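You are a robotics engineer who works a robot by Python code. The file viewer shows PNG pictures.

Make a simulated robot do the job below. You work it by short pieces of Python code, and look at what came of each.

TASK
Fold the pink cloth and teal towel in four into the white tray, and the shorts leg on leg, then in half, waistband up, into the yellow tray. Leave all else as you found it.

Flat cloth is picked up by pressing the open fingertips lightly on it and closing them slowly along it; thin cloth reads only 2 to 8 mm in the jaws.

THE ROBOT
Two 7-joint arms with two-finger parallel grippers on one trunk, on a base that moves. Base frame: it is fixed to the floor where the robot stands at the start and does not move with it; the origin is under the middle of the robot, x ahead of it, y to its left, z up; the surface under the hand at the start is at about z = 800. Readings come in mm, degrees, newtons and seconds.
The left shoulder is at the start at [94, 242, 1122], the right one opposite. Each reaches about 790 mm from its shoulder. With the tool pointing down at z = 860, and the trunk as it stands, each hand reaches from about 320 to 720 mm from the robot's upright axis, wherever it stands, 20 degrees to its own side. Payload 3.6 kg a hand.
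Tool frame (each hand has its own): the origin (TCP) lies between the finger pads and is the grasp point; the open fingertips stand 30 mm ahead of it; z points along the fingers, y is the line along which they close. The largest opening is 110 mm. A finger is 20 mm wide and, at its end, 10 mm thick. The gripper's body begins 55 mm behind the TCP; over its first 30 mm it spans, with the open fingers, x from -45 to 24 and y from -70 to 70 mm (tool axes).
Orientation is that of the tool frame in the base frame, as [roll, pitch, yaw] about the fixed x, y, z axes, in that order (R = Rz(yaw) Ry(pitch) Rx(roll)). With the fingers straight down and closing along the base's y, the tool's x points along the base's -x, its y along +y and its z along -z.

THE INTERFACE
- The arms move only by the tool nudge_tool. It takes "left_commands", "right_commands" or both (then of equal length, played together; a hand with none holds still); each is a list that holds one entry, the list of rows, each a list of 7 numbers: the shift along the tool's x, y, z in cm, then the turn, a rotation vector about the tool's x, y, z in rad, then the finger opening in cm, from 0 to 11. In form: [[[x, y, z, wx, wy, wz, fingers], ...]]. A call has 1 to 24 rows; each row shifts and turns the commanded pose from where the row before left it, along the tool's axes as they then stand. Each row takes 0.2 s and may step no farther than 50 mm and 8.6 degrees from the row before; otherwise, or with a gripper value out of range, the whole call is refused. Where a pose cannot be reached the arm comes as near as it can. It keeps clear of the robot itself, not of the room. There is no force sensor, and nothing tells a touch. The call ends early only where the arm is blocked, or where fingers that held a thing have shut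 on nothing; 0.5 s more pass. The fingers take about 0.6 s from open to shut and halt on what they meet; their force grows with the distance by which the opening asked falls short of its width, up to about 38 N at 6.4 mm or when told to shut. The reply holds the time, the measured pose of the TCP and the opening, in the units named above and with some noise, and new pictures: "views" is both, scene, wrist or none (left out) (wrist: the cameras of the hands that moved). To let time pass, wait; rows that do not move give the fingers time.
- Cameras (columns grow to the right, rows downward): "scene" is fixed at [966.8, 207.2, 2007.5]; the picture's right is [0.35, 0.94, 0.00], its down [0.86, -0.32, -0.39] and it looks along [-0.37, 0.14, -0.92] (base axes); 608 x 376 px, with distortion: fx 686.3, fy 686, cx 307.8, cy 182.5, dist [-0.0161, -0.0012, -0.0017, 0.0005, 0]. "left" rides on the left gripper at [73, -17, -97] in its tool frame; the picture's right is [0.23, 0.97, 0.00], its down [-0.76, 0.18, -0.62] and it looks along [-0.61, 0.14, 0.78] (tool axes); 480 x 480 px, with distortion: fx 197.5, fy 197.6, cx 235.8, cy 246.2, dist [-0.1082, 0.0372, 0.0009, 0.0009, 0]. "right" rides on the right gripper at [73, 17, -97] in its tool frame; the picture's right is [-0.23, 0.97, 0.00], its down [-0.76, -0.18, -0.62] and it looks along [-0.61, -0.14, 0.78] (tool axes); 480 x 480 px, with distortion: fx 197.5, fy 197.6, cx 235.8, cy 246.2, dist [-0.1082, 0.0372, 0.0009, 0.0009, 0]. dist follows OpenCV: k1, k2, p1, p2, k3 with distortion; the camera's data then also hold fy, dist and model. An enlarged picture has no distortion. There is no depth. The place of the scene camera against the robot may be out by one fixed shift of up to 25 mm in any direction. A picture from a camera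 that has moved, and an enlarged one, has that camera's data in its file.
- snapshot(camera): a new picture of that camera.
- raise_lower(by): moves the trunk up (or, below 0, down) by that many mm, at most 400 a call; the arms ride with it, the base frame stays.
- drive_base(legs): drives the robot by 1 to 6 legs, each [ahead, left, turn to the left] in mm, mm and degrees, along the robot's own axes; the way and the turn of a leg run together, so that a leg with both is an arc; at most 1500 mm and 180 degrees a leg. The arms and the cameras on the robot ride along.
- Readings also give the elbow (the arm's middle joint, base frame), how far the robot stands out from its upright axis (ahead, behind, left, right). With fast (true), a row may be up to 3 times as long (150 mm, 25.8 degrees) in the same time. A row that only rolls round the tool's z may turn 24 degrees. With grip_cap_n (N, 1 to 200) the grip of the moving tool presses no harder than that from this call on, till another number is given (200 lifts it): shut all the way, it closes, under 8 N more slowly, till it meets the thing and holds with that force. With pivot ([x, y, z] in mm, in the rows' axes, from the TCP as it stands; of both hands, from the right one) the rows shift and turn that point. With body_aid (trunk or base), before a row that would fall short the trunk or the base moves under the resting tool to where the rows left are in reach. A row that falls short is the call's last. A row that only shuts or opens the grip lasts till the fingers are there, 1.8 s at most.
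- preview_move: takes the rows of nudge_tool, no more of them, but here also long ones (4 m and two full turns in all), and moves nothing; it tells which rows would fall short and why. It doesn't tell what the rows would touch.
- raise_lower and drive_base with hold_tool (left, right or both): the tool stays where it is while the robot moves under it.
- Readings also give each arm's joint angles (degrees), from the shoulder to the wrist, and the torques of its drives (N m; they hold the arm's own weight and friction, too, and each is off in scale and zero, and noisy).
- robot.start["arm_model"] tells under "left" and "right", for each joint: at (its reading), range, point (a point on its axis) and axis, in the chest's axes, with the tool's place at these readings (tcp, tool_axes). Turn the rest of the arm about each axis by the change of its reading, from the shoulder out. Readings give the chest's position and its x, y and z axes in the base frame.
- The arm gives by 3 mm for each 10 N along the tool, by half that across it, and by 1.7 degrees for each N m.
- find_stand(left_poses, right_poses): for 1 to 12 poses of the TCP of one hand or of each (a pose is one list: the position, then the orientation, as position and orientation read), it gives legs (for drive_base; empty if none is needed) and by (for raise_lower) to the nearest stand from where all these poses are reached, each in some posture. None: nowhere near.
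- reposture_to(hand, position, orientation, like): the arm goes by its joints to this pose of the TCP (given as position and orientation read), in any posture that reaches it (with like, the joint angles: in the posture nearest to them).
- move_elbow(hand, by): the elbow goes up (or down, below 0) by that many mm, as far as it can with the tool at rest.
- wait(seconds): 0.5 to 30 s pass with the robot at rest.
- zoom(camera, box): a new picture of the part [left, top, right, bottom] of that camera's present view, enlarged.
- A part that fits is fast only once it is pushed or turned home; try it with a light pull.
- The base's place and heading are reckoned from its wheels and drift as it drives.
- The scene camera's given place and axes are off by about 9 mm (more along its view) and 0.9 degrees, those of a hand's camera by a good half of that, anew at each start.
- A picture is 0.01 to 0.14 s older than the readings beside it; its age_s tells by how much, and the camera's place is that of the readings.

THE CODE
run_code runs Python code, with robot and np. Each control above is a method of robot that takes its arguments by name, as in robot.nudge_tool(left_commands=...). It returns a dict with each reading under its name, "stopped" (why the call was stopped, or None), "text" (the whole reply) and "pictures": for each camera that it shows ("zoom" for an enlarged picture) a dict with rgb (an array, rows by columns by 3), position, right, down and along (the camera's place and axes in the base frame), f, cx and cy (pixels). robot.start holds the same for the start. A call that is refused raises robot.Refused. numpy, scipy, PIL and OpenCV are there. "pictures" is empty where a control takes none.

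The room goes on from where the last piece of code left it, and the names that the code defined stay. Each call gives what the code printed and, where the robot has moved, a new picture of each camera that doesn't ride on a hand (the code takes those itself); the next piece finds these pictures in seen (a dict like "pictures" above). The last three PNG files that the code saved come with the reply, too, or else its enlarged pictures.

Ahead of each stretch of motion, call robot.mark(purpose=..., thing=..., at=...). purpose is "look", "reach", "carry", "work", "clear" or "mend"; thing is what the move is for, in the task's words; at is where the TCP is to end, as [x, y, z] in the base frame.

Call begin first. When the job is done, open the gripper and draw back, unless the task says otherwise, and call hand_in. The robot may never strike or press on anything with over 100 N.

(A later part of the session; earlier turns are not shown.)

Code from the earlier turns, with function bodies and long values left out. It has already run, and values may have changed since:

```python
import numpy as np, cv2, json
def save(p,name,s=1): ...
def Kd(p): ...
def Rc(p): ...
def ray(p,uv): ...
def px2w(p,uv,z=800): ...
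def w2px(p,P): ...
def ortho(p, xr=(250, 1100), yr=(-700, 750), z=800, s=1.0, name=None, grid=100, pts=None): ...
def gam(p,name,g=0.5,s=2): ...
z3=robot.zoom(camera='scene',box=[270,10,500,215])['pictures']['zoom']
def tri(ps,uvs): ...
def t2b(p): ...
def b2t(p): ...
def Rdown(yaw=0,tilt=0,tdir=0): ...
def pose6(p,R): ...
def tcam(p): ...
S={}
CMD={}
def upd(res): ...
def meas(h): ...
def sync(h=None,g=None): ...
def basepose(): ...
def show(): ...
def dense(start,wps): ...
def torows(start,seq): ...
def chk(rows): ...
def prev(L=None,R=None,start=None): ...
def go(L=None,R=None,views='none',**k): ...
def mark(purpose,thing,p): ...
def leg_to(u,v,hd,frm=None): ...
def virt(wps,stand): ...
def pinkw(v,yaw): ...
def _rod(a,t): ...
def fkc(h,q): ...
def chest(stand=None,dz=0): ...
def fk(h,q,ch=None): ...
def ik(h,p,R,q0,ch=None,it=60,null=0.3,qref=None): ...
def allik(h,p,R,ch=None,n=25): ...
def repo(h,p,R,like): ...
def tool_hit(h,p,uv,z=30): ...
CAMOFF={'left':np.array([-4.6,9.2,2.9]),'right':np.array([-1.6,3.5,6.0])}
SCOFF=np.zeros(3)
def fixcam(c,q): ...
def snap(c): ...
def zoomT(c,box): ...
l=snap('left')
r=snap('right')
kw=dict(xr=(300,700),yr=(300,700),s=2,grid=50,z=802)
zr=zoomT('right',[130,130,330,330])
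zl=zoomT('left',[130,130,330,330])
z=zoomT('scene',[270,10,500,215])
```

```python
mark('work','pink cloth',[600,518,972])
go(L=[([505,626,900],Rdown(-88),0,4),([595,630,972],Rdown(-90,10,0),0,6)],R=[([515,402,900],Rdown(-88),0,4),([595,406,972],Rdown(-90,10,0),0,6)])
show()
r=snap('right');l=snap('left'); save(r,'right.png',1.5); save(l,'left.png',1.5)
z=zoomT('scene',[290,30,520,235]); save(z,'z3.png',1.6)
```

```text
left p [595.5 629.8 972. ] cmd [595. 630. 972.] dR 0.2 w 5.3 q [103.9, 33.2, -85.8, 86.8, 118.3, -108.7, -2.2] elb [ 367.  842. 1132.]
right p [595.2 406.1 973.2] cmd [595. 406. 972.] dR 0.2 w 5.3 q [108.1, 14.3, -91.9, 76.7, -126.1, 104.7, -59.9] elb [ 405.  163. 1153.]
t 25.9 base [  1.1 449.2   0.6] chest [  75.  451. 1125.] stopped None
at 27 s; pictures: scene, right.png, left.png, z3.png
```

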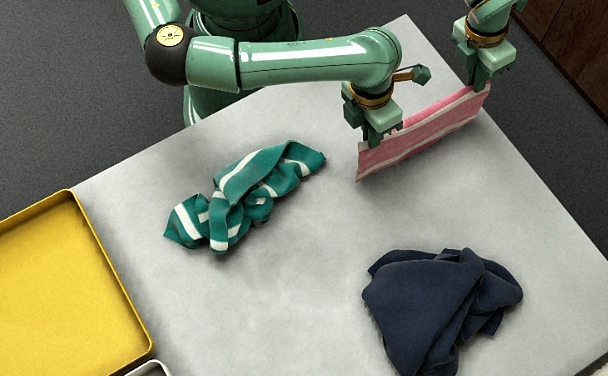

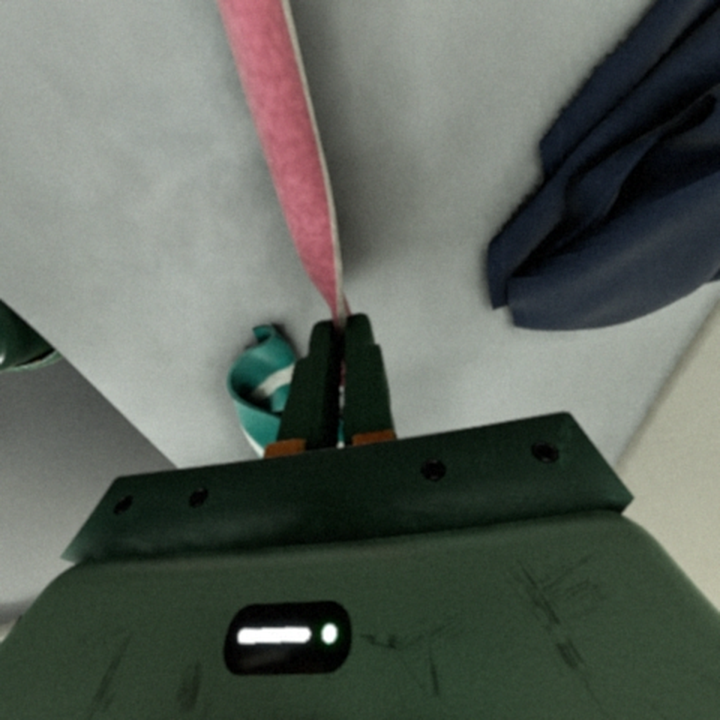

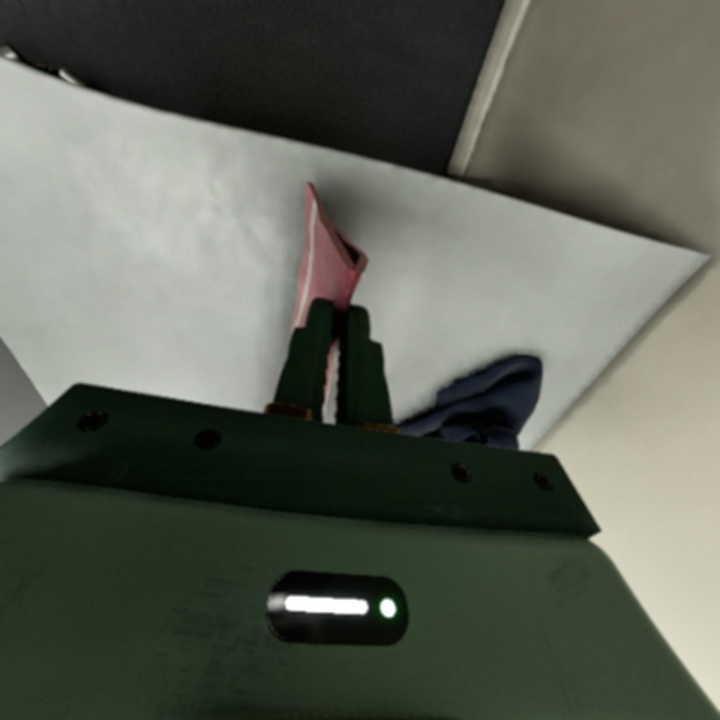

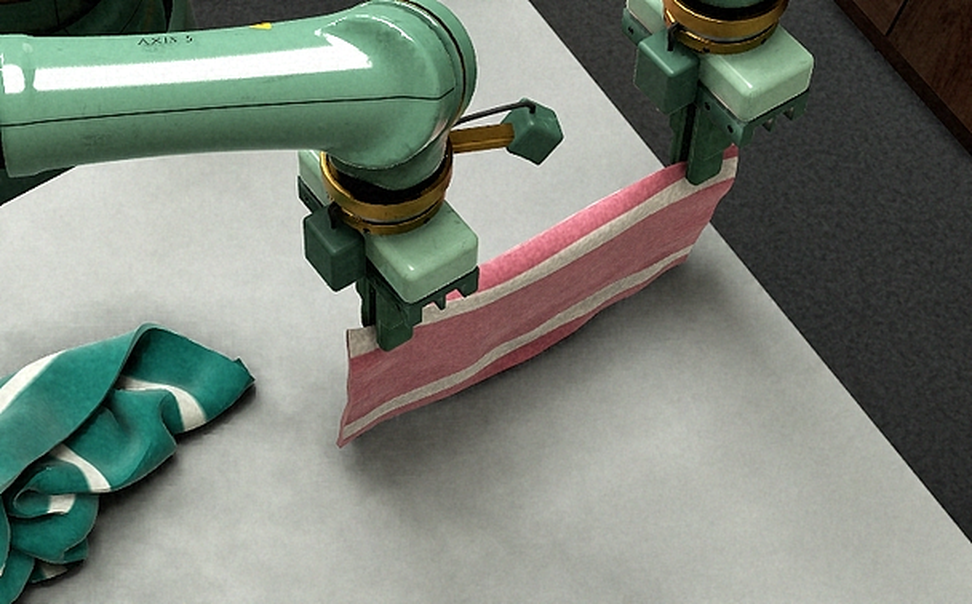

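```python
def tip(p,R,g,n): return (np.array(p,float)-30*R[:,2],R,g,n)
def layw(v): return [tip([565,v,918],Rdown(-90,18,0),0,3),tip([505,v,855],Rdown(-90,32,0),0,4),tip([452,v,815],Rdown(-90,40,0),0,4)]
res=prev(layw(630),layw(406))
mark('work','pink cloth',[433,518,838])
go(L=layw(630),R=layw(406))
show()
r=snap('right');l=snap('left'); save(r,'right.png',1.5); save(l,'left.png',1.5)
z=zoomT('scene',[290,30,520,235]); save(z,'z3.png',1.6)
```

```text
left (11, np.float64(25.4), np.float64(3.5))
right (11, np.float64(25.4), np.float64(3.5))
every row is in reach
left p [433.1 629.3 838. ] cmd [432.7 630.  838. ] dR 0.2 w 5.3 q [78.4, 49.9, -99.0, 139.2, 52.4, -105.0, 38.0] elb [ 292.  915. 1027.]
right p [433.1 405.8 838.6] cmd [432.7 406.  838. ] dR 0.2 w 5.3 q [117.6, 2.6, -133.1, 127.0, -163.6, 89.7, 24.6] elb [ 403.  220. 1185.]
t 30.5 base [  1.2 449.2   0.6] chest [  76.  451. 1125.] stopped None
at 31 s; pictures: scene, right.png, left.png, z3.png
```

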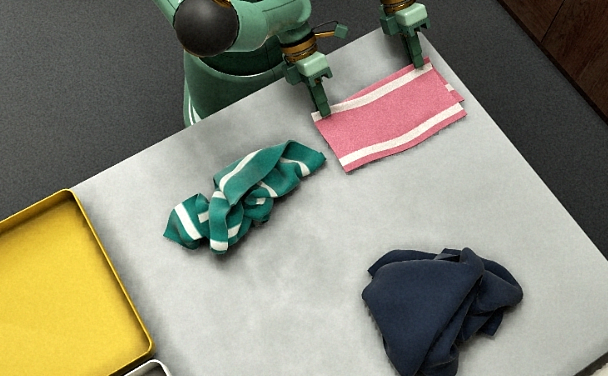

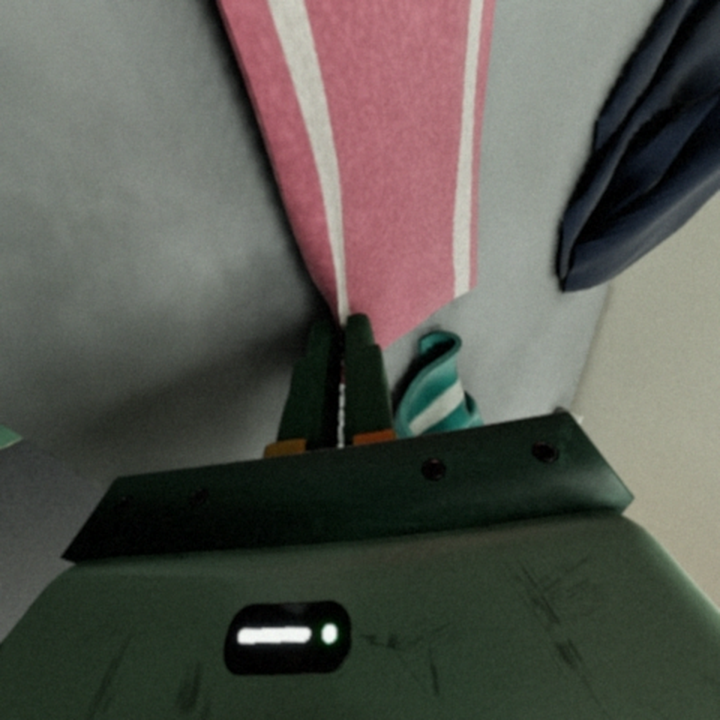

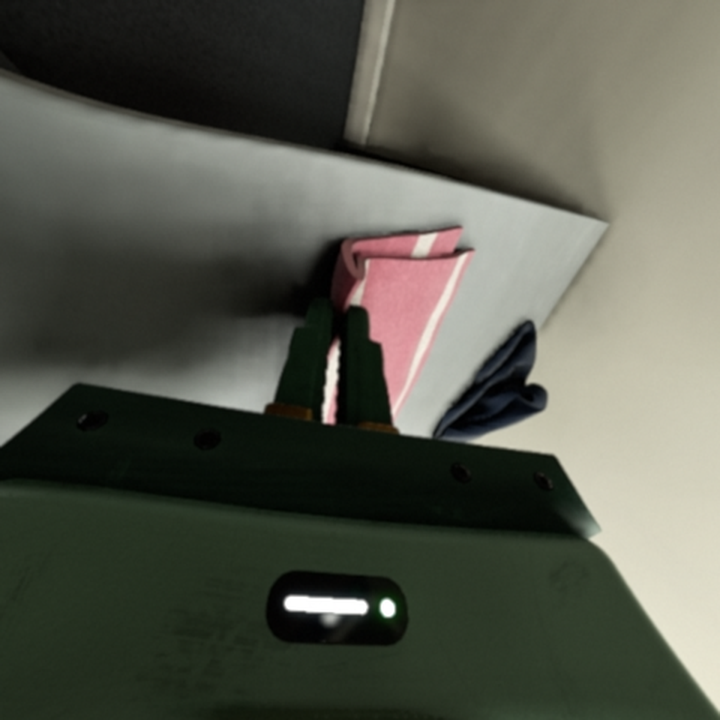

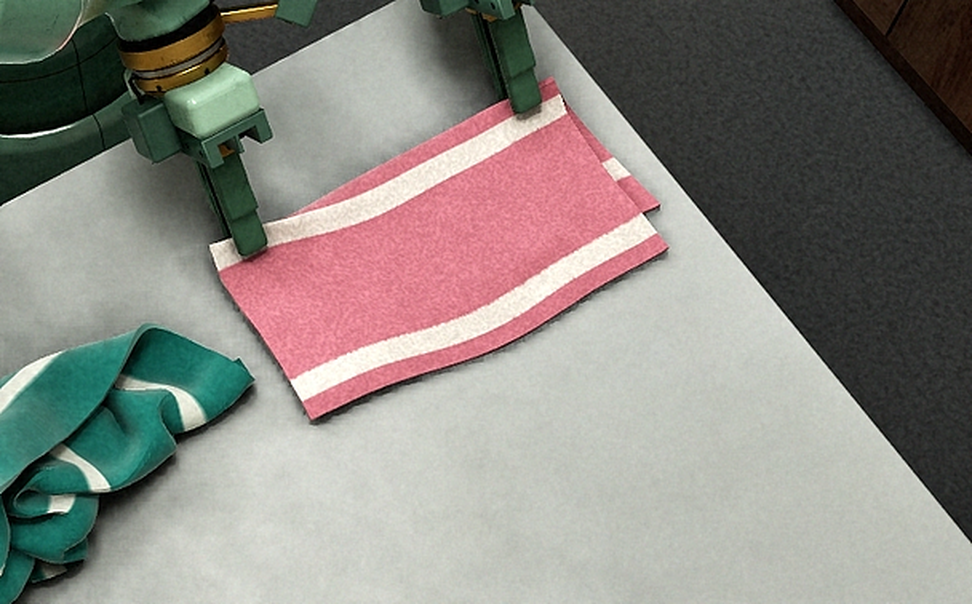

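```python
zl=zoomT('left',[200,125,330,255]); save(zl,'z2.png',2)
zr=zoomT('right',[170,100,340,270]); save(zr,'z1.png',1.5)
z=zoomT('scene',[300,40,490,185]); ortho(z,xr=(400,650),yr=(320,700),z=805,s=3,grid=50,name='o_s.png')
```

```text
at 31 s; pictures: z2.png, z1.png, o_s.png
```

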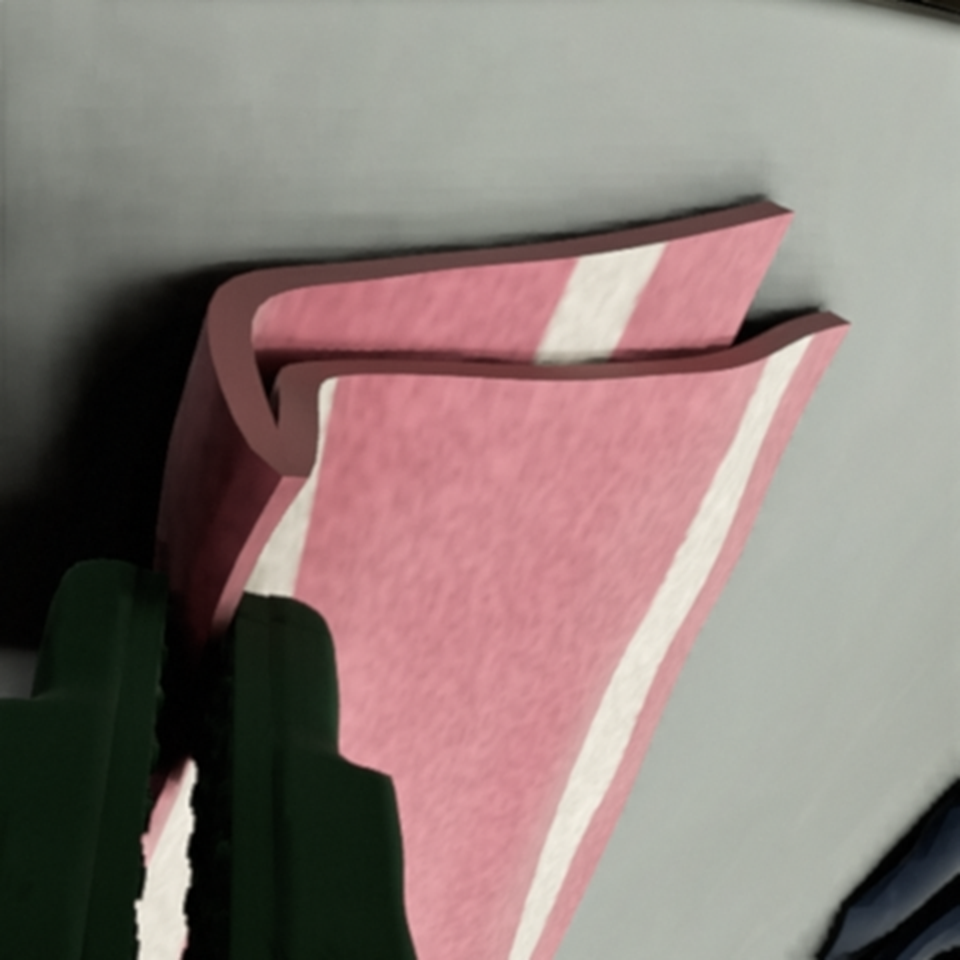

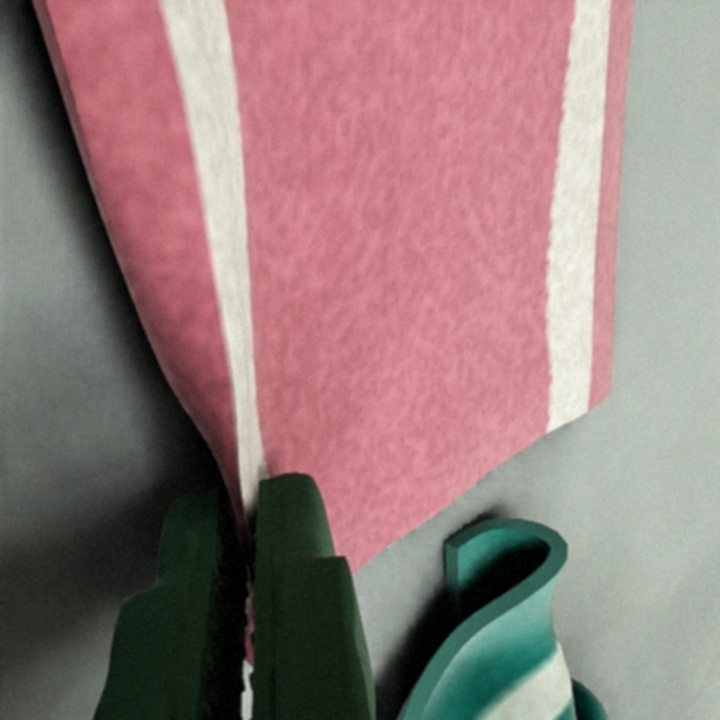

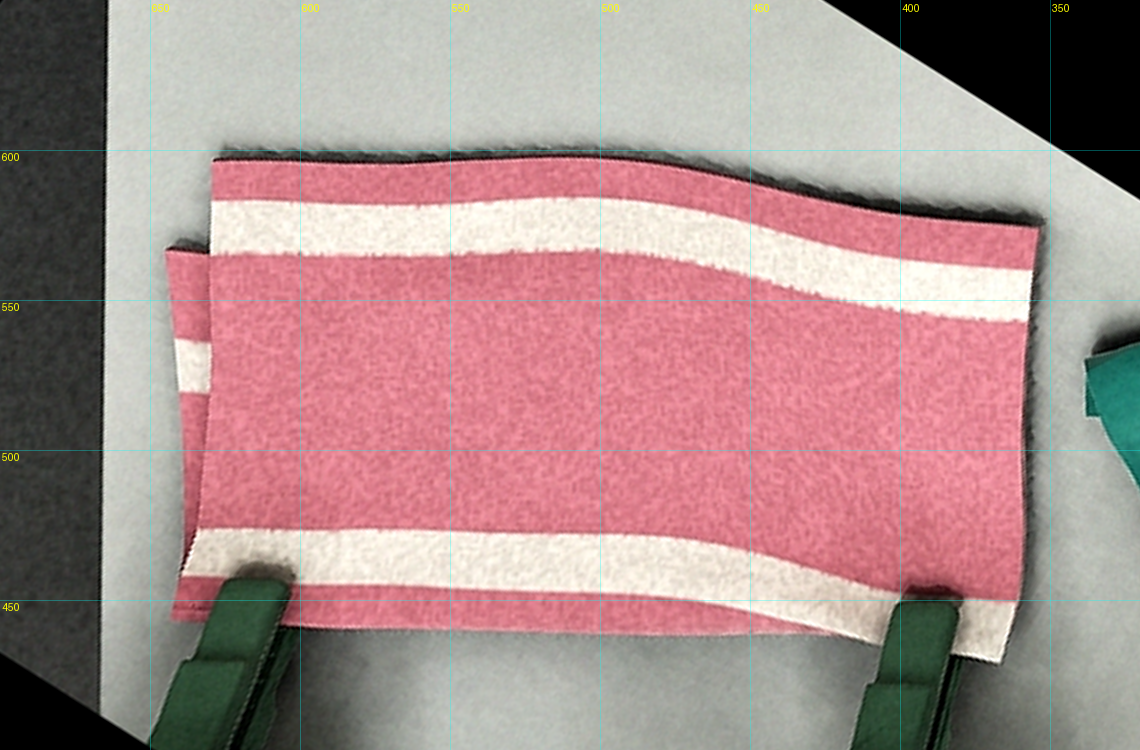

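```python
Lw=[tip([446,630,822],Rdown(-90,40,0),22,2),tip([425,630,850],Rdown(-85,35,0),30,2),([470,590,890],Rdown(-30,12,0),90,8),([492,574,860],Rdown(0),110,5)]
prev(Lw)
mark('mend','pink cloth',[492,574,860])
go(L=Lw); show()
l=snap('left'); save(l,'left.png',2)
z=zoomT('scene',[300,40,490,185]); ortho(z,xr=(400,650),yr=(320,700),z=805,s=3,grid=50,name='o_s.png')
ortho(l,xr=(400,650),yr=(320,700),z=805,s=3,grid=50,name='o_l.png')
```

```text
left (17, np.float64(18.5), np.float64(7.4))
left hand would fall short: row 4 (row 4: joint 4 at its end (1 is at the shoulder); short by 13.0 mm and 3.0 degrees; another posture of the arm reaches the last pose; with body_aid the robot looks for a place from which the rows are in reach)
left p [415.9 630.  863.1] cmd [492. 574. 860.] dR 92.9 w 30.0 q [80.8, 50.9, -95.7, 143.8, 63.1, -110.0, 42.7] elb [ 293.  919. 1039.]
right p [433.2 406.1 838.7] cmd [432.7 406.  838. ] dR 0.3 w 5.3 q [117.5, 2.6, -133.0, 126.8, -163.4, 89.6, 24.4] elb [ 403.  220. 1186.]
t 31.7 base [  1.2 449.2   0.6] chest [  75.  451. 1125.] stopped None
at 32 s; pictures: scene, left.png, o_s.png, o_l.png
```

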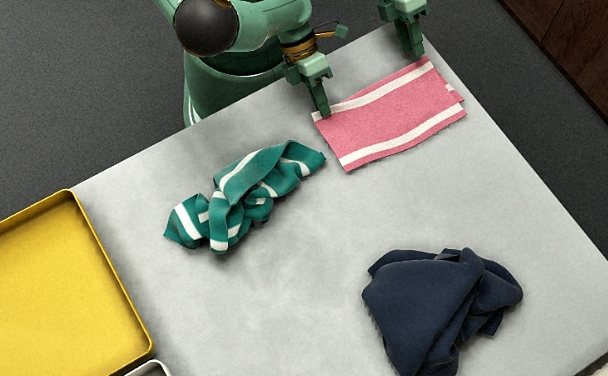

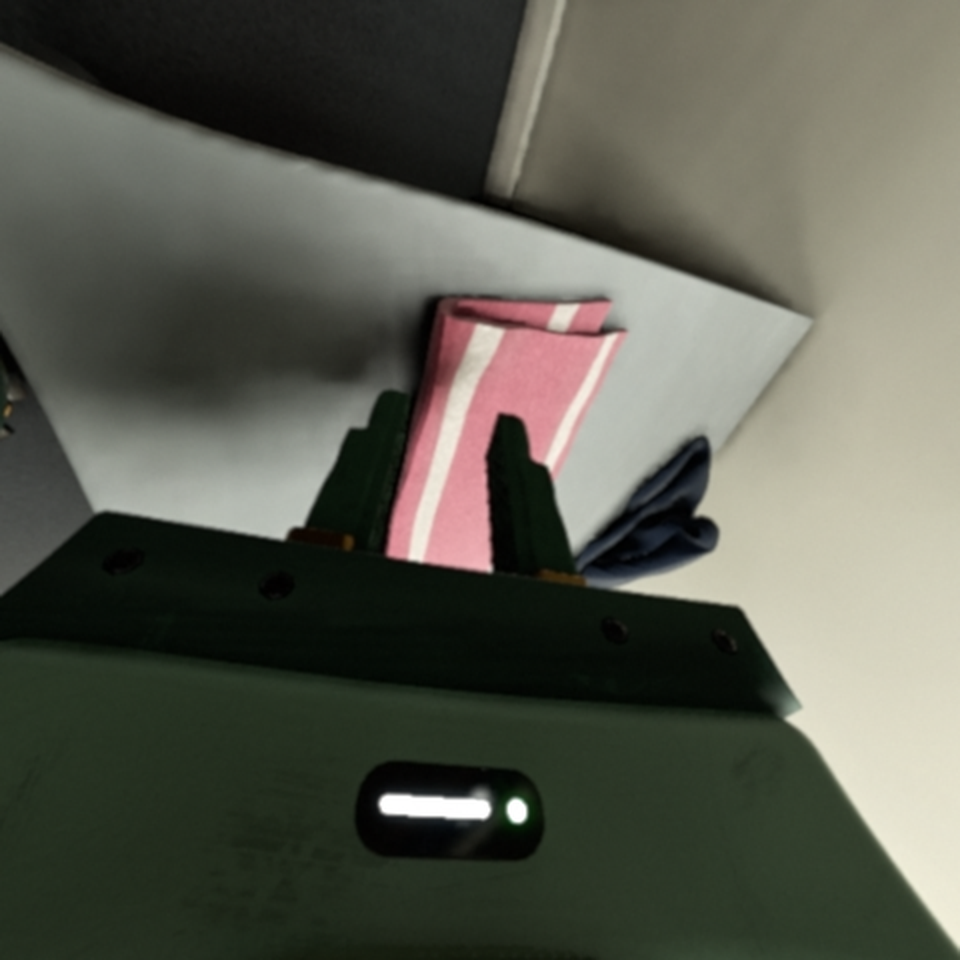

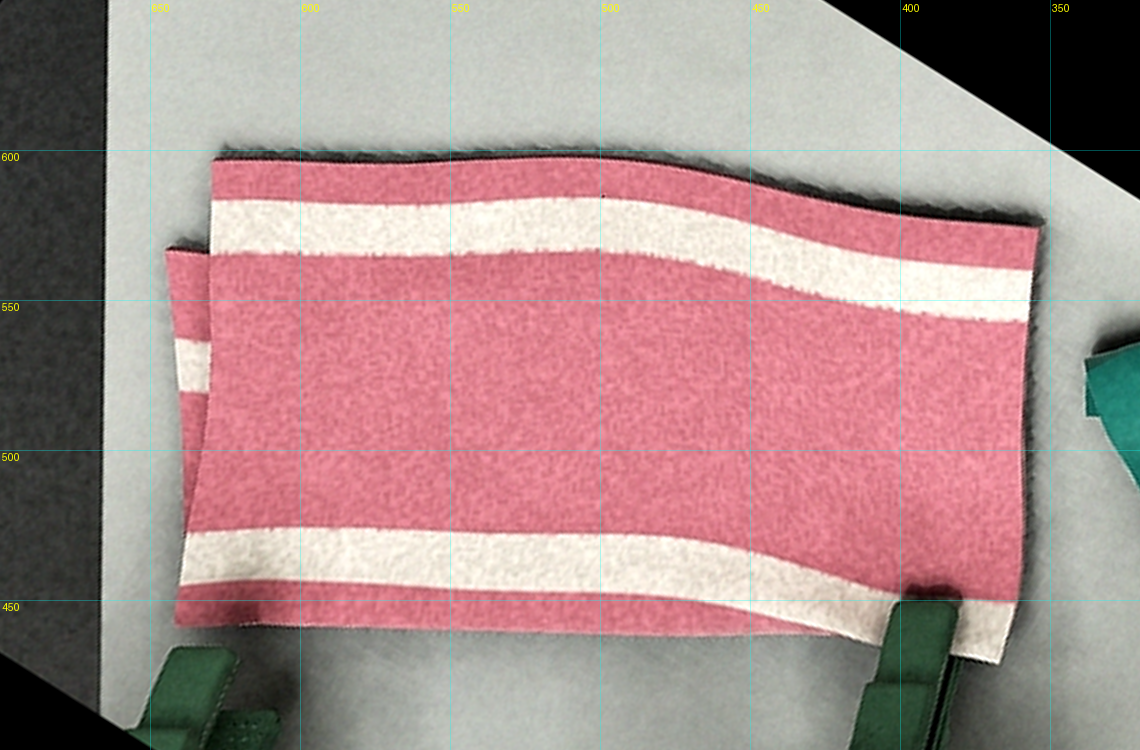

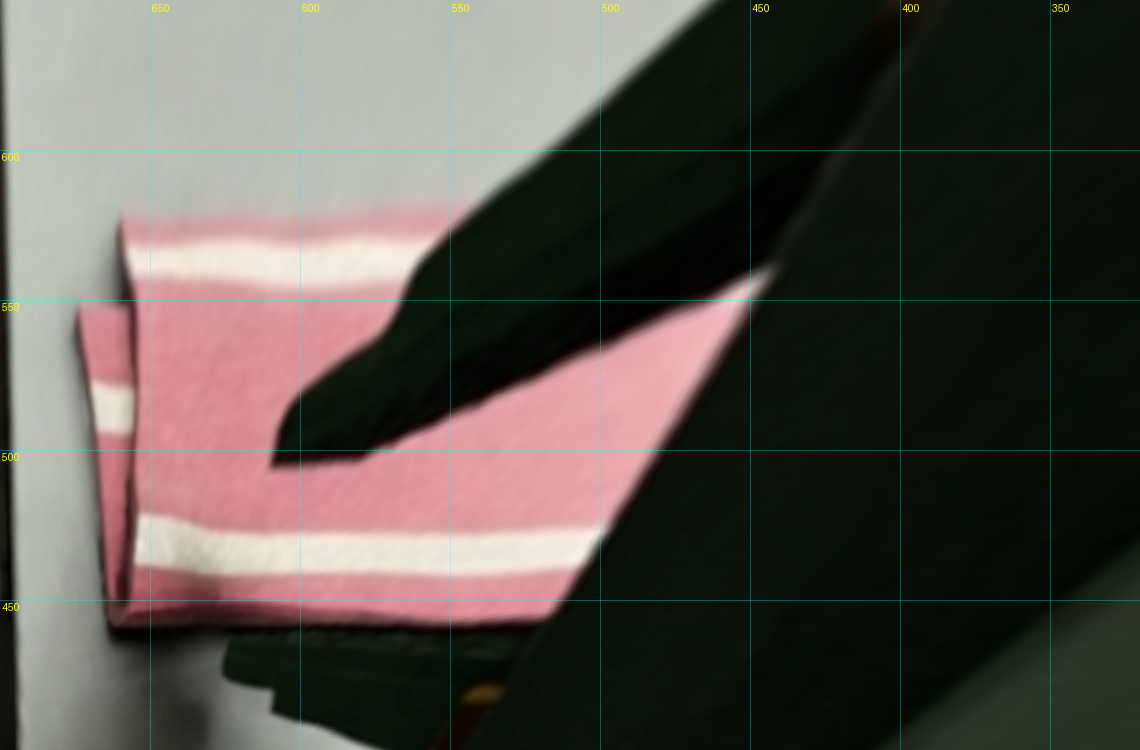

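```python
sync('left'); CMD['left'][2]=30
def go(L=None,R=None,views='none',force=False,**k):
    seqs={h:dense(CMD[h],w) for h,w in(('left',L),('right',R)) if w is not None}
    n=len(list(seqs.values())[0]); assert all(len(s)==n for s in seqs.values())
    for h,s in seqs.items():
        c=chk(torows(CMD[h],s)); assert k.get('fast') or (c[1]<=50 and c[2]<=8.6),(h,c)
    for i in range(0,n,24):
        kw={h+'_commands':[torows(CMD[h],s[i:i+24])] for h,s in seqs.items()}
        pv=robot.preview_move(**kw)
        if 'every row is in reach' not in pv['text'] and not force: raise RuntimeError('chunk %d: '%i+pv['text'])
        if views!='none' and i+24>=n: kw['views']=views
        res=upd(robot.nudge_tool(**kw,**k))
        bad=False
        for h,s in seqs.items():
            CMD[h]=list(s[min(i+24,n)-1])
            if np.linalg.norm(meas(h)[0]-CMD[h][0])>10: bad=True
        if res['stopped'] or bad:
            print('STOPPED/SHORT',res['text']); 
            for h in seqs: sync(h)
            raise RuntimeError('short')
    return res
go(L=[([470,595,880],Rdown(-30,12,0),90,8),([492,574,855],Rdown(0),110,5)]); show()
l=snap('left'); save(l,'left.png',2)
ortho(l,xr=(400,650),yr=(320,700),z=805,s=3,grid=50,name='o_l.png',pts=[meas('left')[0]])
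```

```text
left p [491.7 573.7 854.6] cmd [492. 574. 855.] dR 0.4 w 109.8 q [90.0, 31.5, -88.5, 102.0, 112.4, -106.1, 104.1] elb [ 366.  834. 1063.]
right p [433.1 406.2 838.8] cmd [432.7 406.  838. ] dR 0.3 w 5.3 q [117.5, 2.6, -133.0, 126.8, -163.4, 89.6, 24.4] elb [ 403.  220. 1186.]
t 34.6 base [  1.2 449.2   0.6] chest [  75.  451. 1125.] stopped None
at 35 s; pictures: scene, left.png, o_l.png
```

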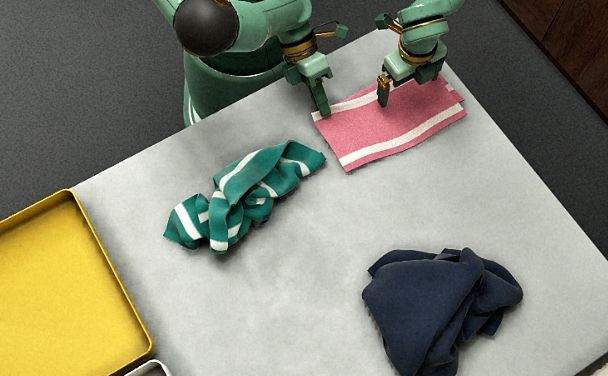

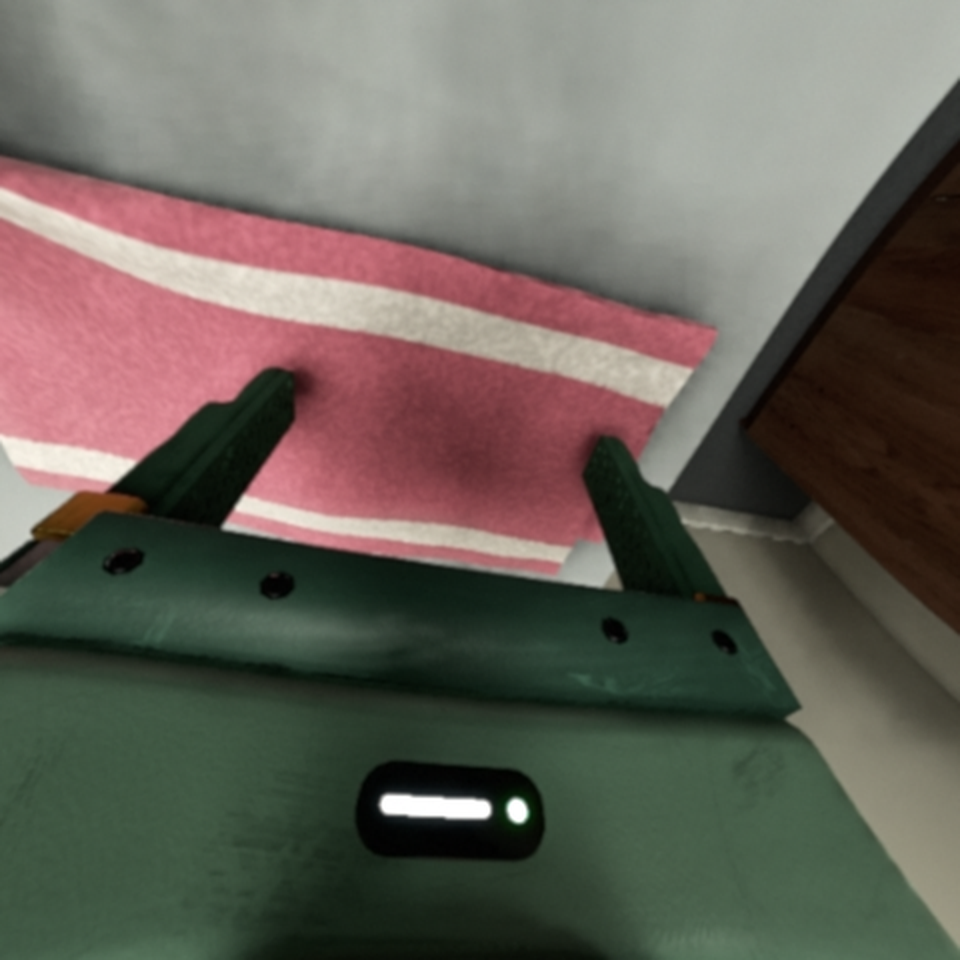

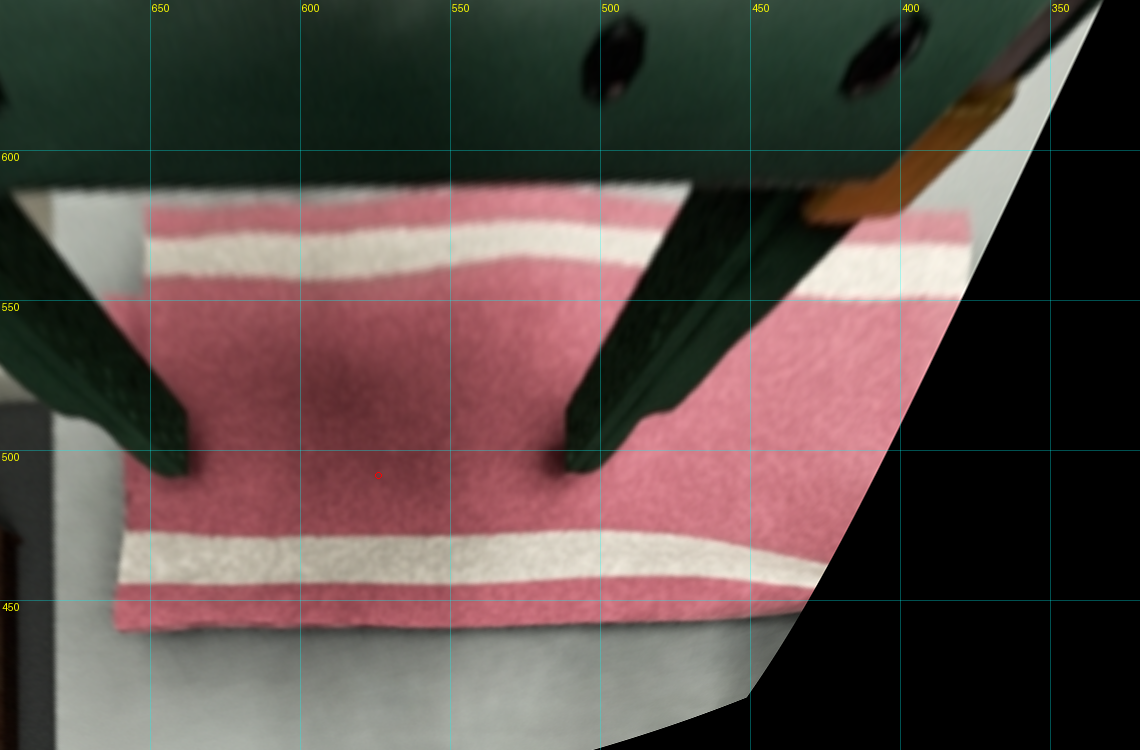

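```python
mark('mend','pink cloth',[482,577,835])
go(L=[([502,574,842],None,110,2),([502,574,835],None,110,2),([484,577,835],None,110,4)]); show()
l=snap('left'); save(l,'left.png',2)
z=zoomT('scene',[300,40,490,185]); ortho(z,xr=(400,650),yr=(320,700),z=805,s=3,grid=50,name='o_s.png')
```

```text
left p [484.2 577.5 835.8] cmd [484. 577. 835.] dR 0.5 w 109.8 q [87.5, 32.6, -89.0, 103.4, 108.8, -104.1, 103.7] elb [ 361.  838. 1052.]
right p [433.  406.1 838.8] cmd [432.7 406.  838. ] dR 0.2 w 5.3 q [117.5, 2.6, -133.0, 126.8, -163.4, 89.6, 24.4] elb [ 403.  220. 1186.]
t 36.7 base [  1.2 449.2   0.6] chest [  75.  451. 1125.] stopped None
at 37 s; pictures: scene, left.png, o_s.png
```

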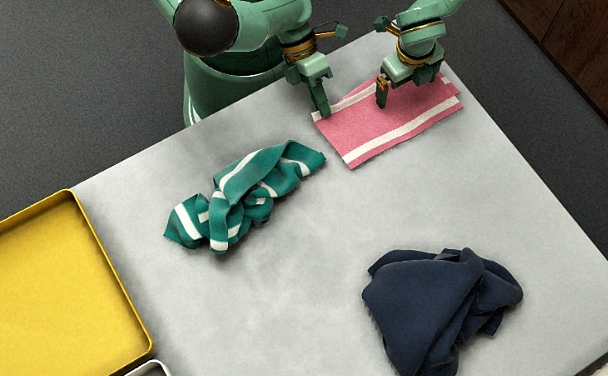

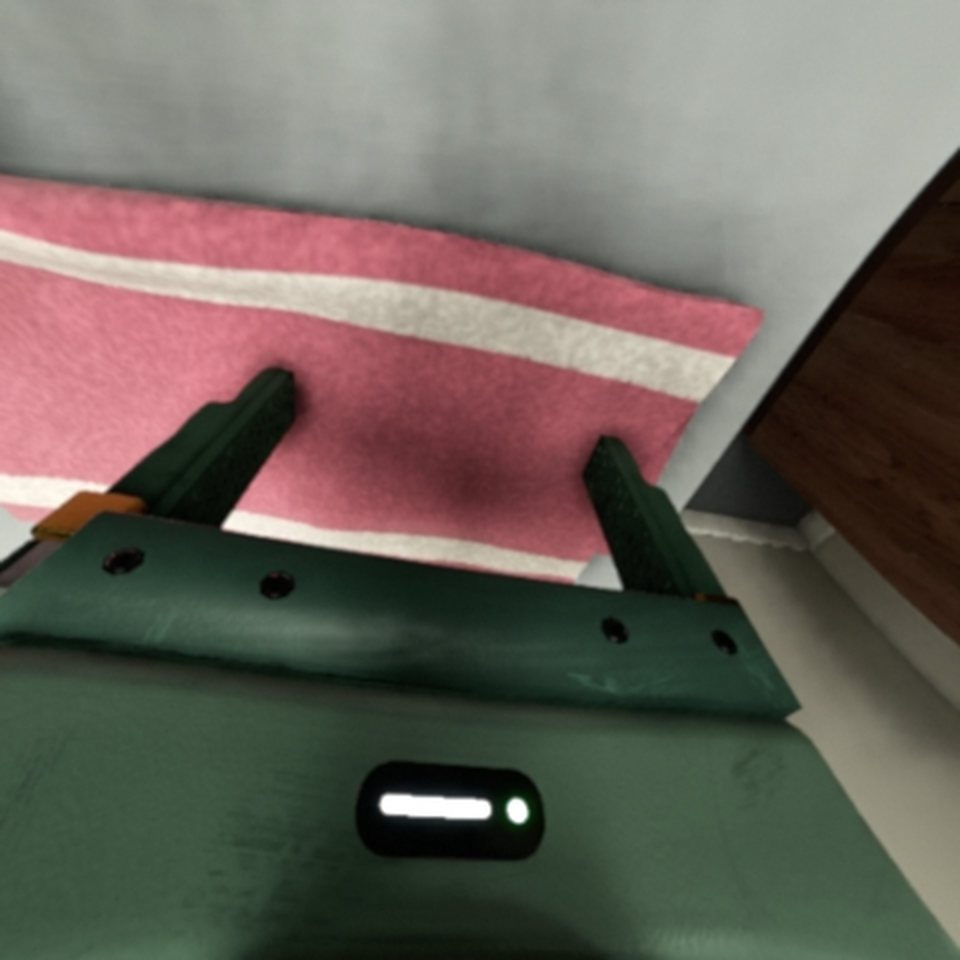

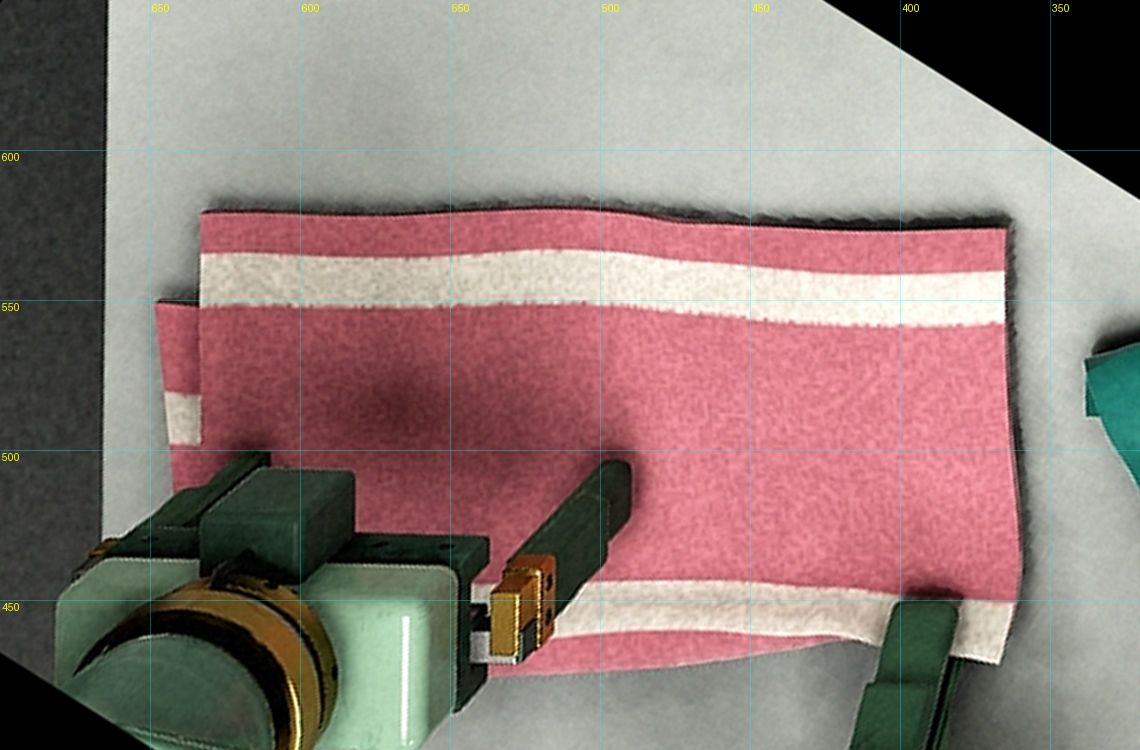

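```python
mark('mend','pink cloth',[553,615,840])
go(L=[([490,580,852],None,100,2),([545,610,852],None,50,4),([553,615,840],None,44,2)]); show()
l=snap('left'); save(l,'left.png',2)
ortho(l,xr=(400,650),yr=(450,700),z=803,s=3,grid=50,name='o_l.png',pts=[meas('left')[0]])
z=zoomT('scene',[300,40,490,185]); ortho(z,xr=(400,650),yr=(320,700),z=805,s=3,grid=50,name='o_s.png')
```

```text
left p [553.  615.3 840.8] cmd [553. 615. 840.] dR 0.5 w 44.1 q [88.0, 31.4, -85.7, 87.1, 110.8, -104.7, 88.4] elb [ 365.  833. 1056.]
right p [433.1 406.2 838.7] cmd [432.7 406.  838. ] dR 0.3 w 5.3 q [117.5, 2.6, -133.0, 126.8, -163.4, 89.6, 24.4] elb [ 403.  220. 1186.]
t 38.7 base [  1.2 449.2   0.6] chest [  75.  452. 1125.] stopped None
at 39 s; pictures: scene, left.png, o_l.png, o_s.png
```

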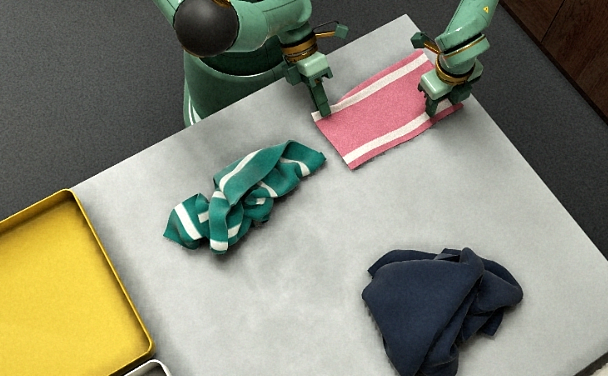

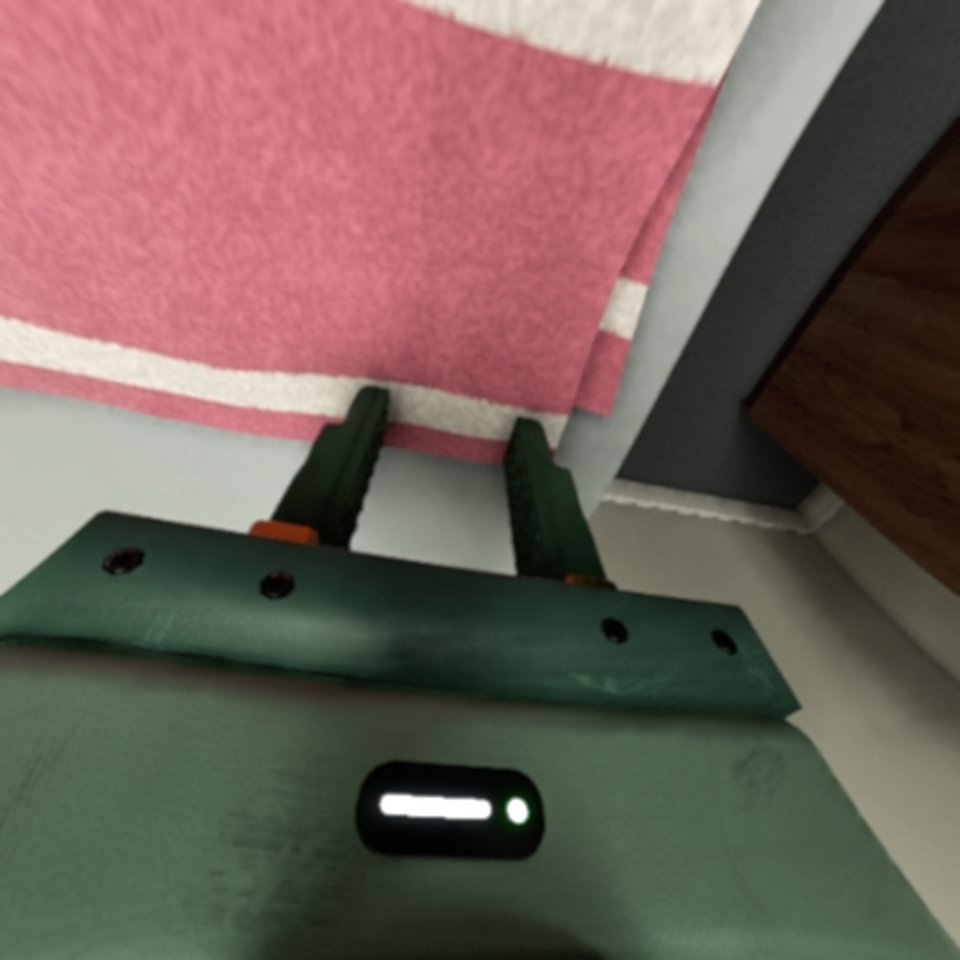

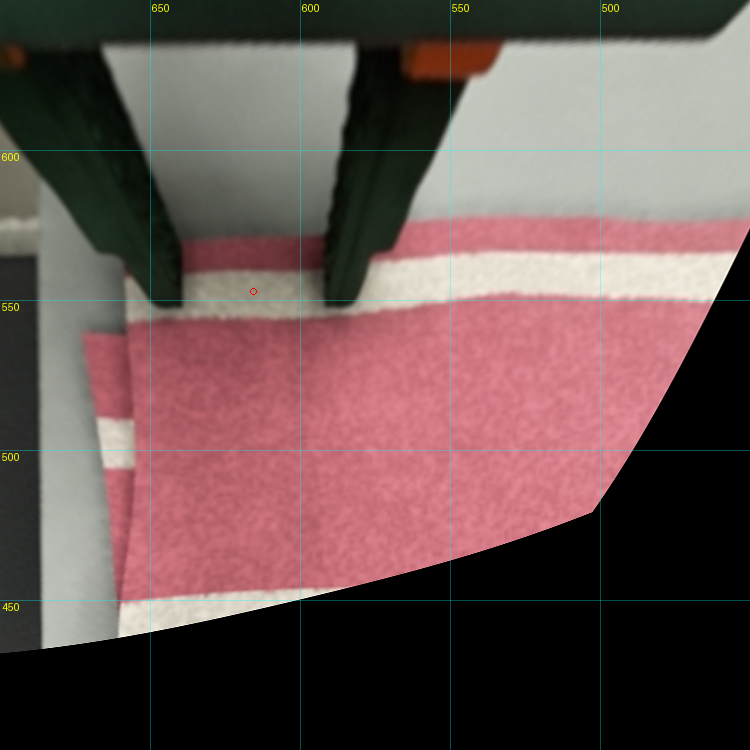

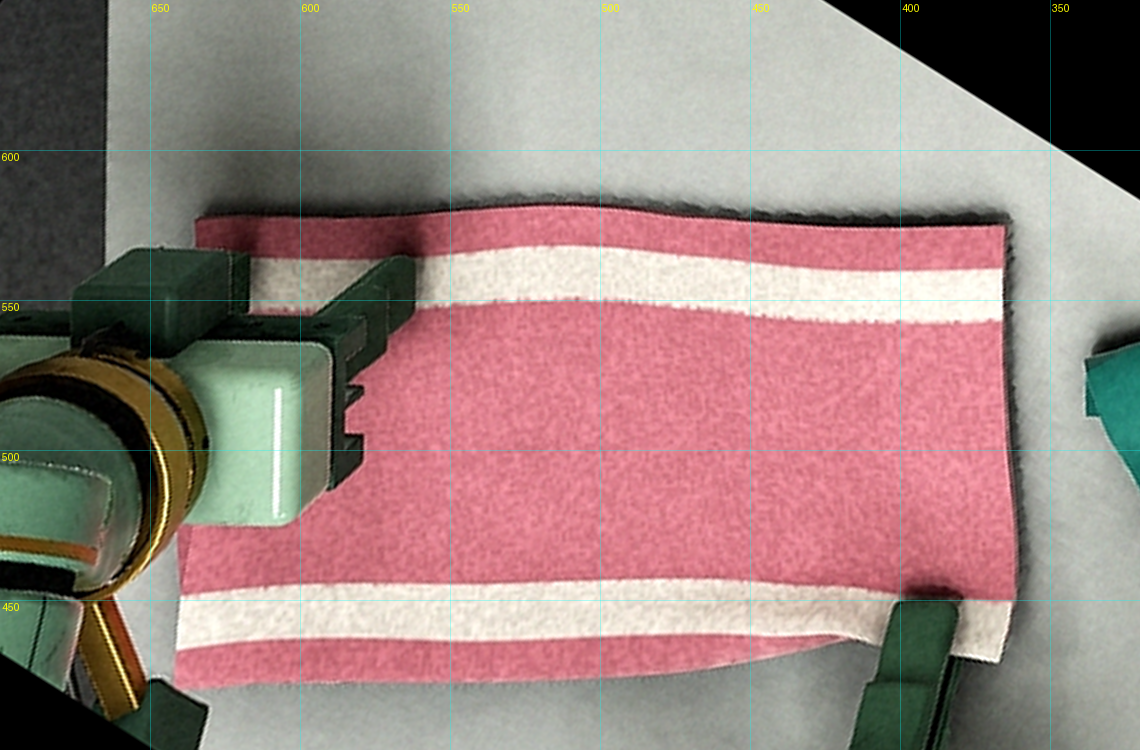

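```python
mark('mend','pink cloth',[559,597,831])
go(L=[([559,615,830.8],None,44,3),([559,597,831],None,8,6),([559,597,831],None,0,1)]); show()
l=snap('left'); save(l,'left.png',2)
z=zoomT('scene',[300,40,490,185]); ortho(z,xr=(400,650),yr=(320,700),z=805,s=3,grid=50,name='o_s.png')
```

```text
left p [558.9 597.1 832.5] cmd [559. 597. 831.] dR 0.4 w 4.2 q [87.3, 28.0, -85.8, 83.8, 109.7, -103.7, 88.1] elb [ 371.  817. 1050.]
right p [433.  406.1 838.9] cmd [432.7 406.  838. ] dR 0.2 w 5.3 q [117.5, 2.6, -133.0, 126.8, -163.4, 89.6, 24.4] elb [ 403.  220. 1186.]
t 40.9 base [  1.2 449.2   0.6] chest [  75.  451. 1125.] stopped None
at 41 s; pictures: scene, left.png, o_s.png
```

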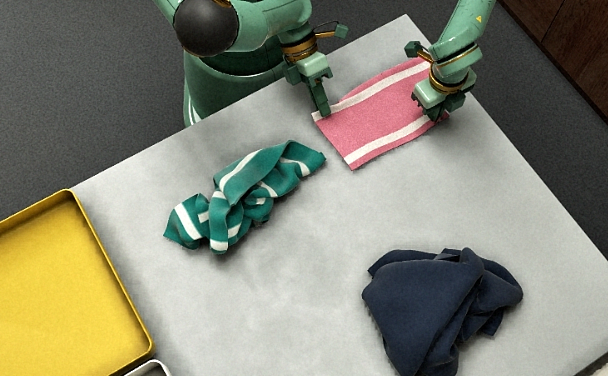

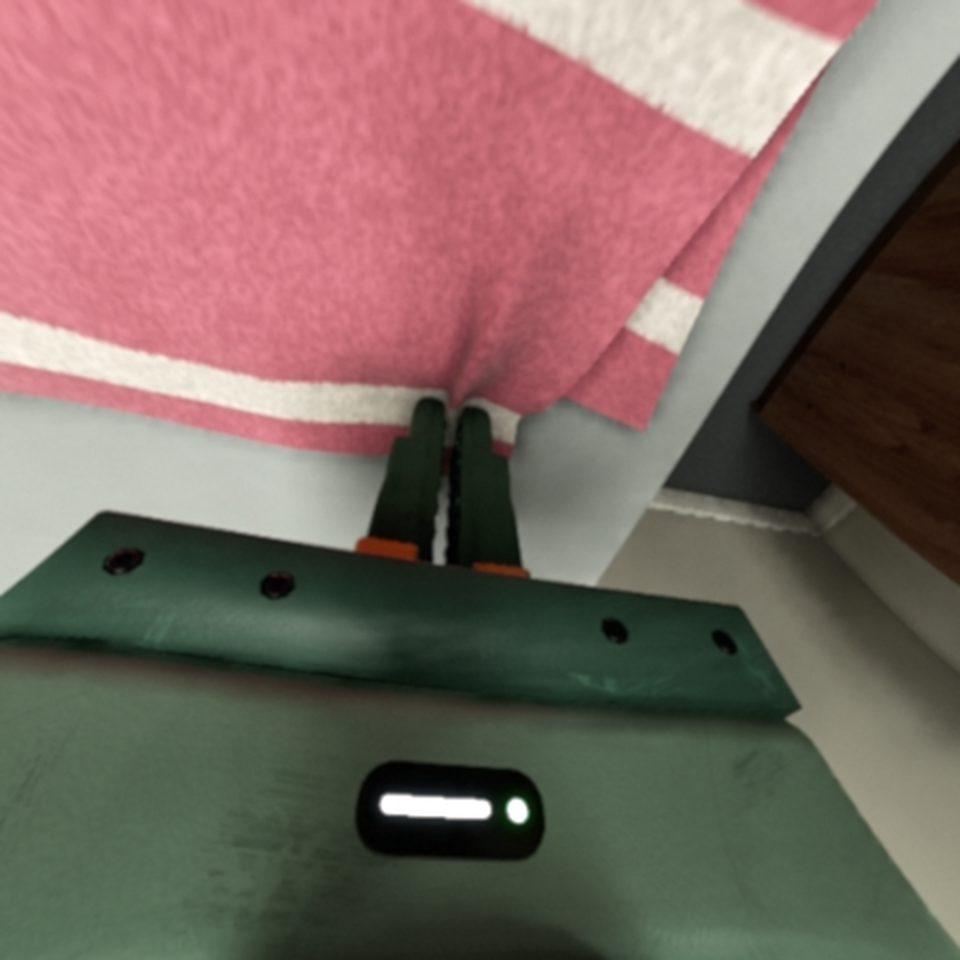

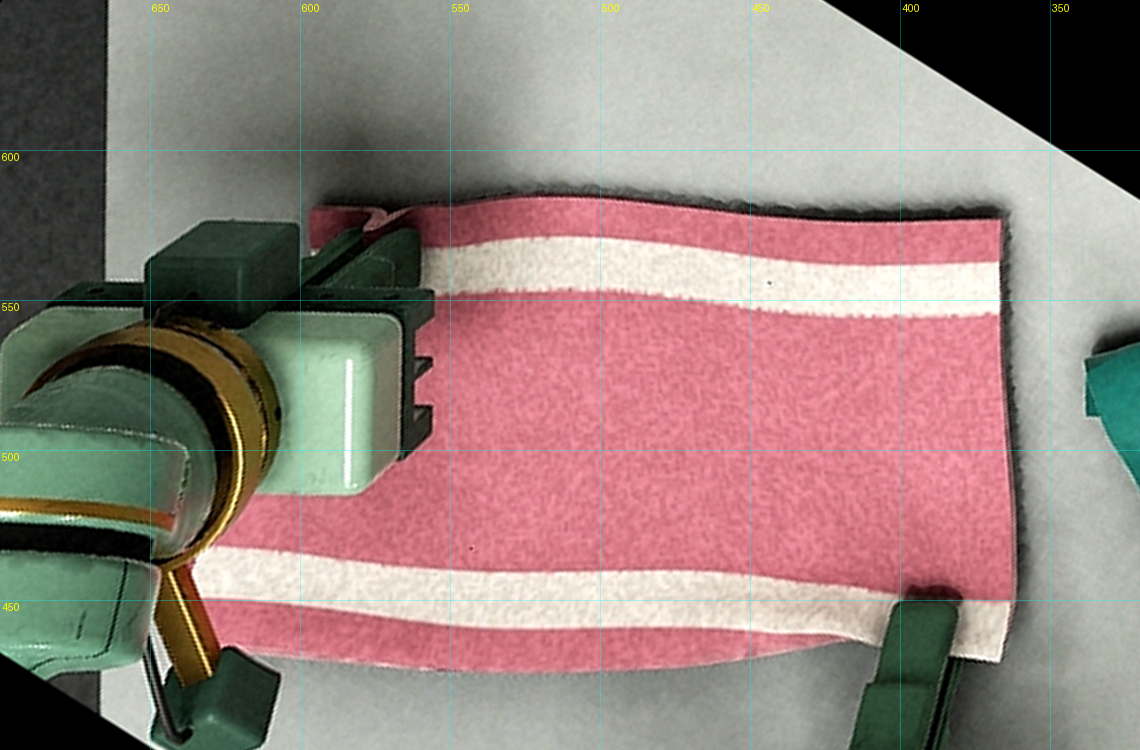

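```python
mark('mend','pink cloth',[425,600,938])
go(L=[([535,598,880],None,0,3),([480,600,925],None,0,3),([425,600,938],None,0,3)]); show()
l=snap('left'); save(l,'left.png',2)
z=zoomT('scene',[300,40,490,185]); ortho(z,xr=(370,620),yr=(320,700),z=803,s=3,grid=50,name='o_s.png')
ortho(l,xr=(370,620),yr=(320,700),z=803,s=3,grid=50,name='o_l.png')
```

```text
left p [424.4 600.5 937.8] cmd [425. 600. 938.] dR 0.5 w 4.2 q [102.8, 41.0, -89.5, 121.7, 126.6, -110.6, 116.3] elb [ 345.  878. 1125.]
right p [433.  406.2 838.8] cmd [432.7 406.  838. ] dR 0.3 w 5.3 q [117.6, 2.6, -133.0, 126.8, -163.3, 89.6, 24.4] elb [ 403.  220. 1186.]
t 43.2 base [  1.2 449.2   0.6] chest [  75.  452. 1125.] stopped None
at 44 s; pictures: scene, left.png, o_s.png, o_l.png
```

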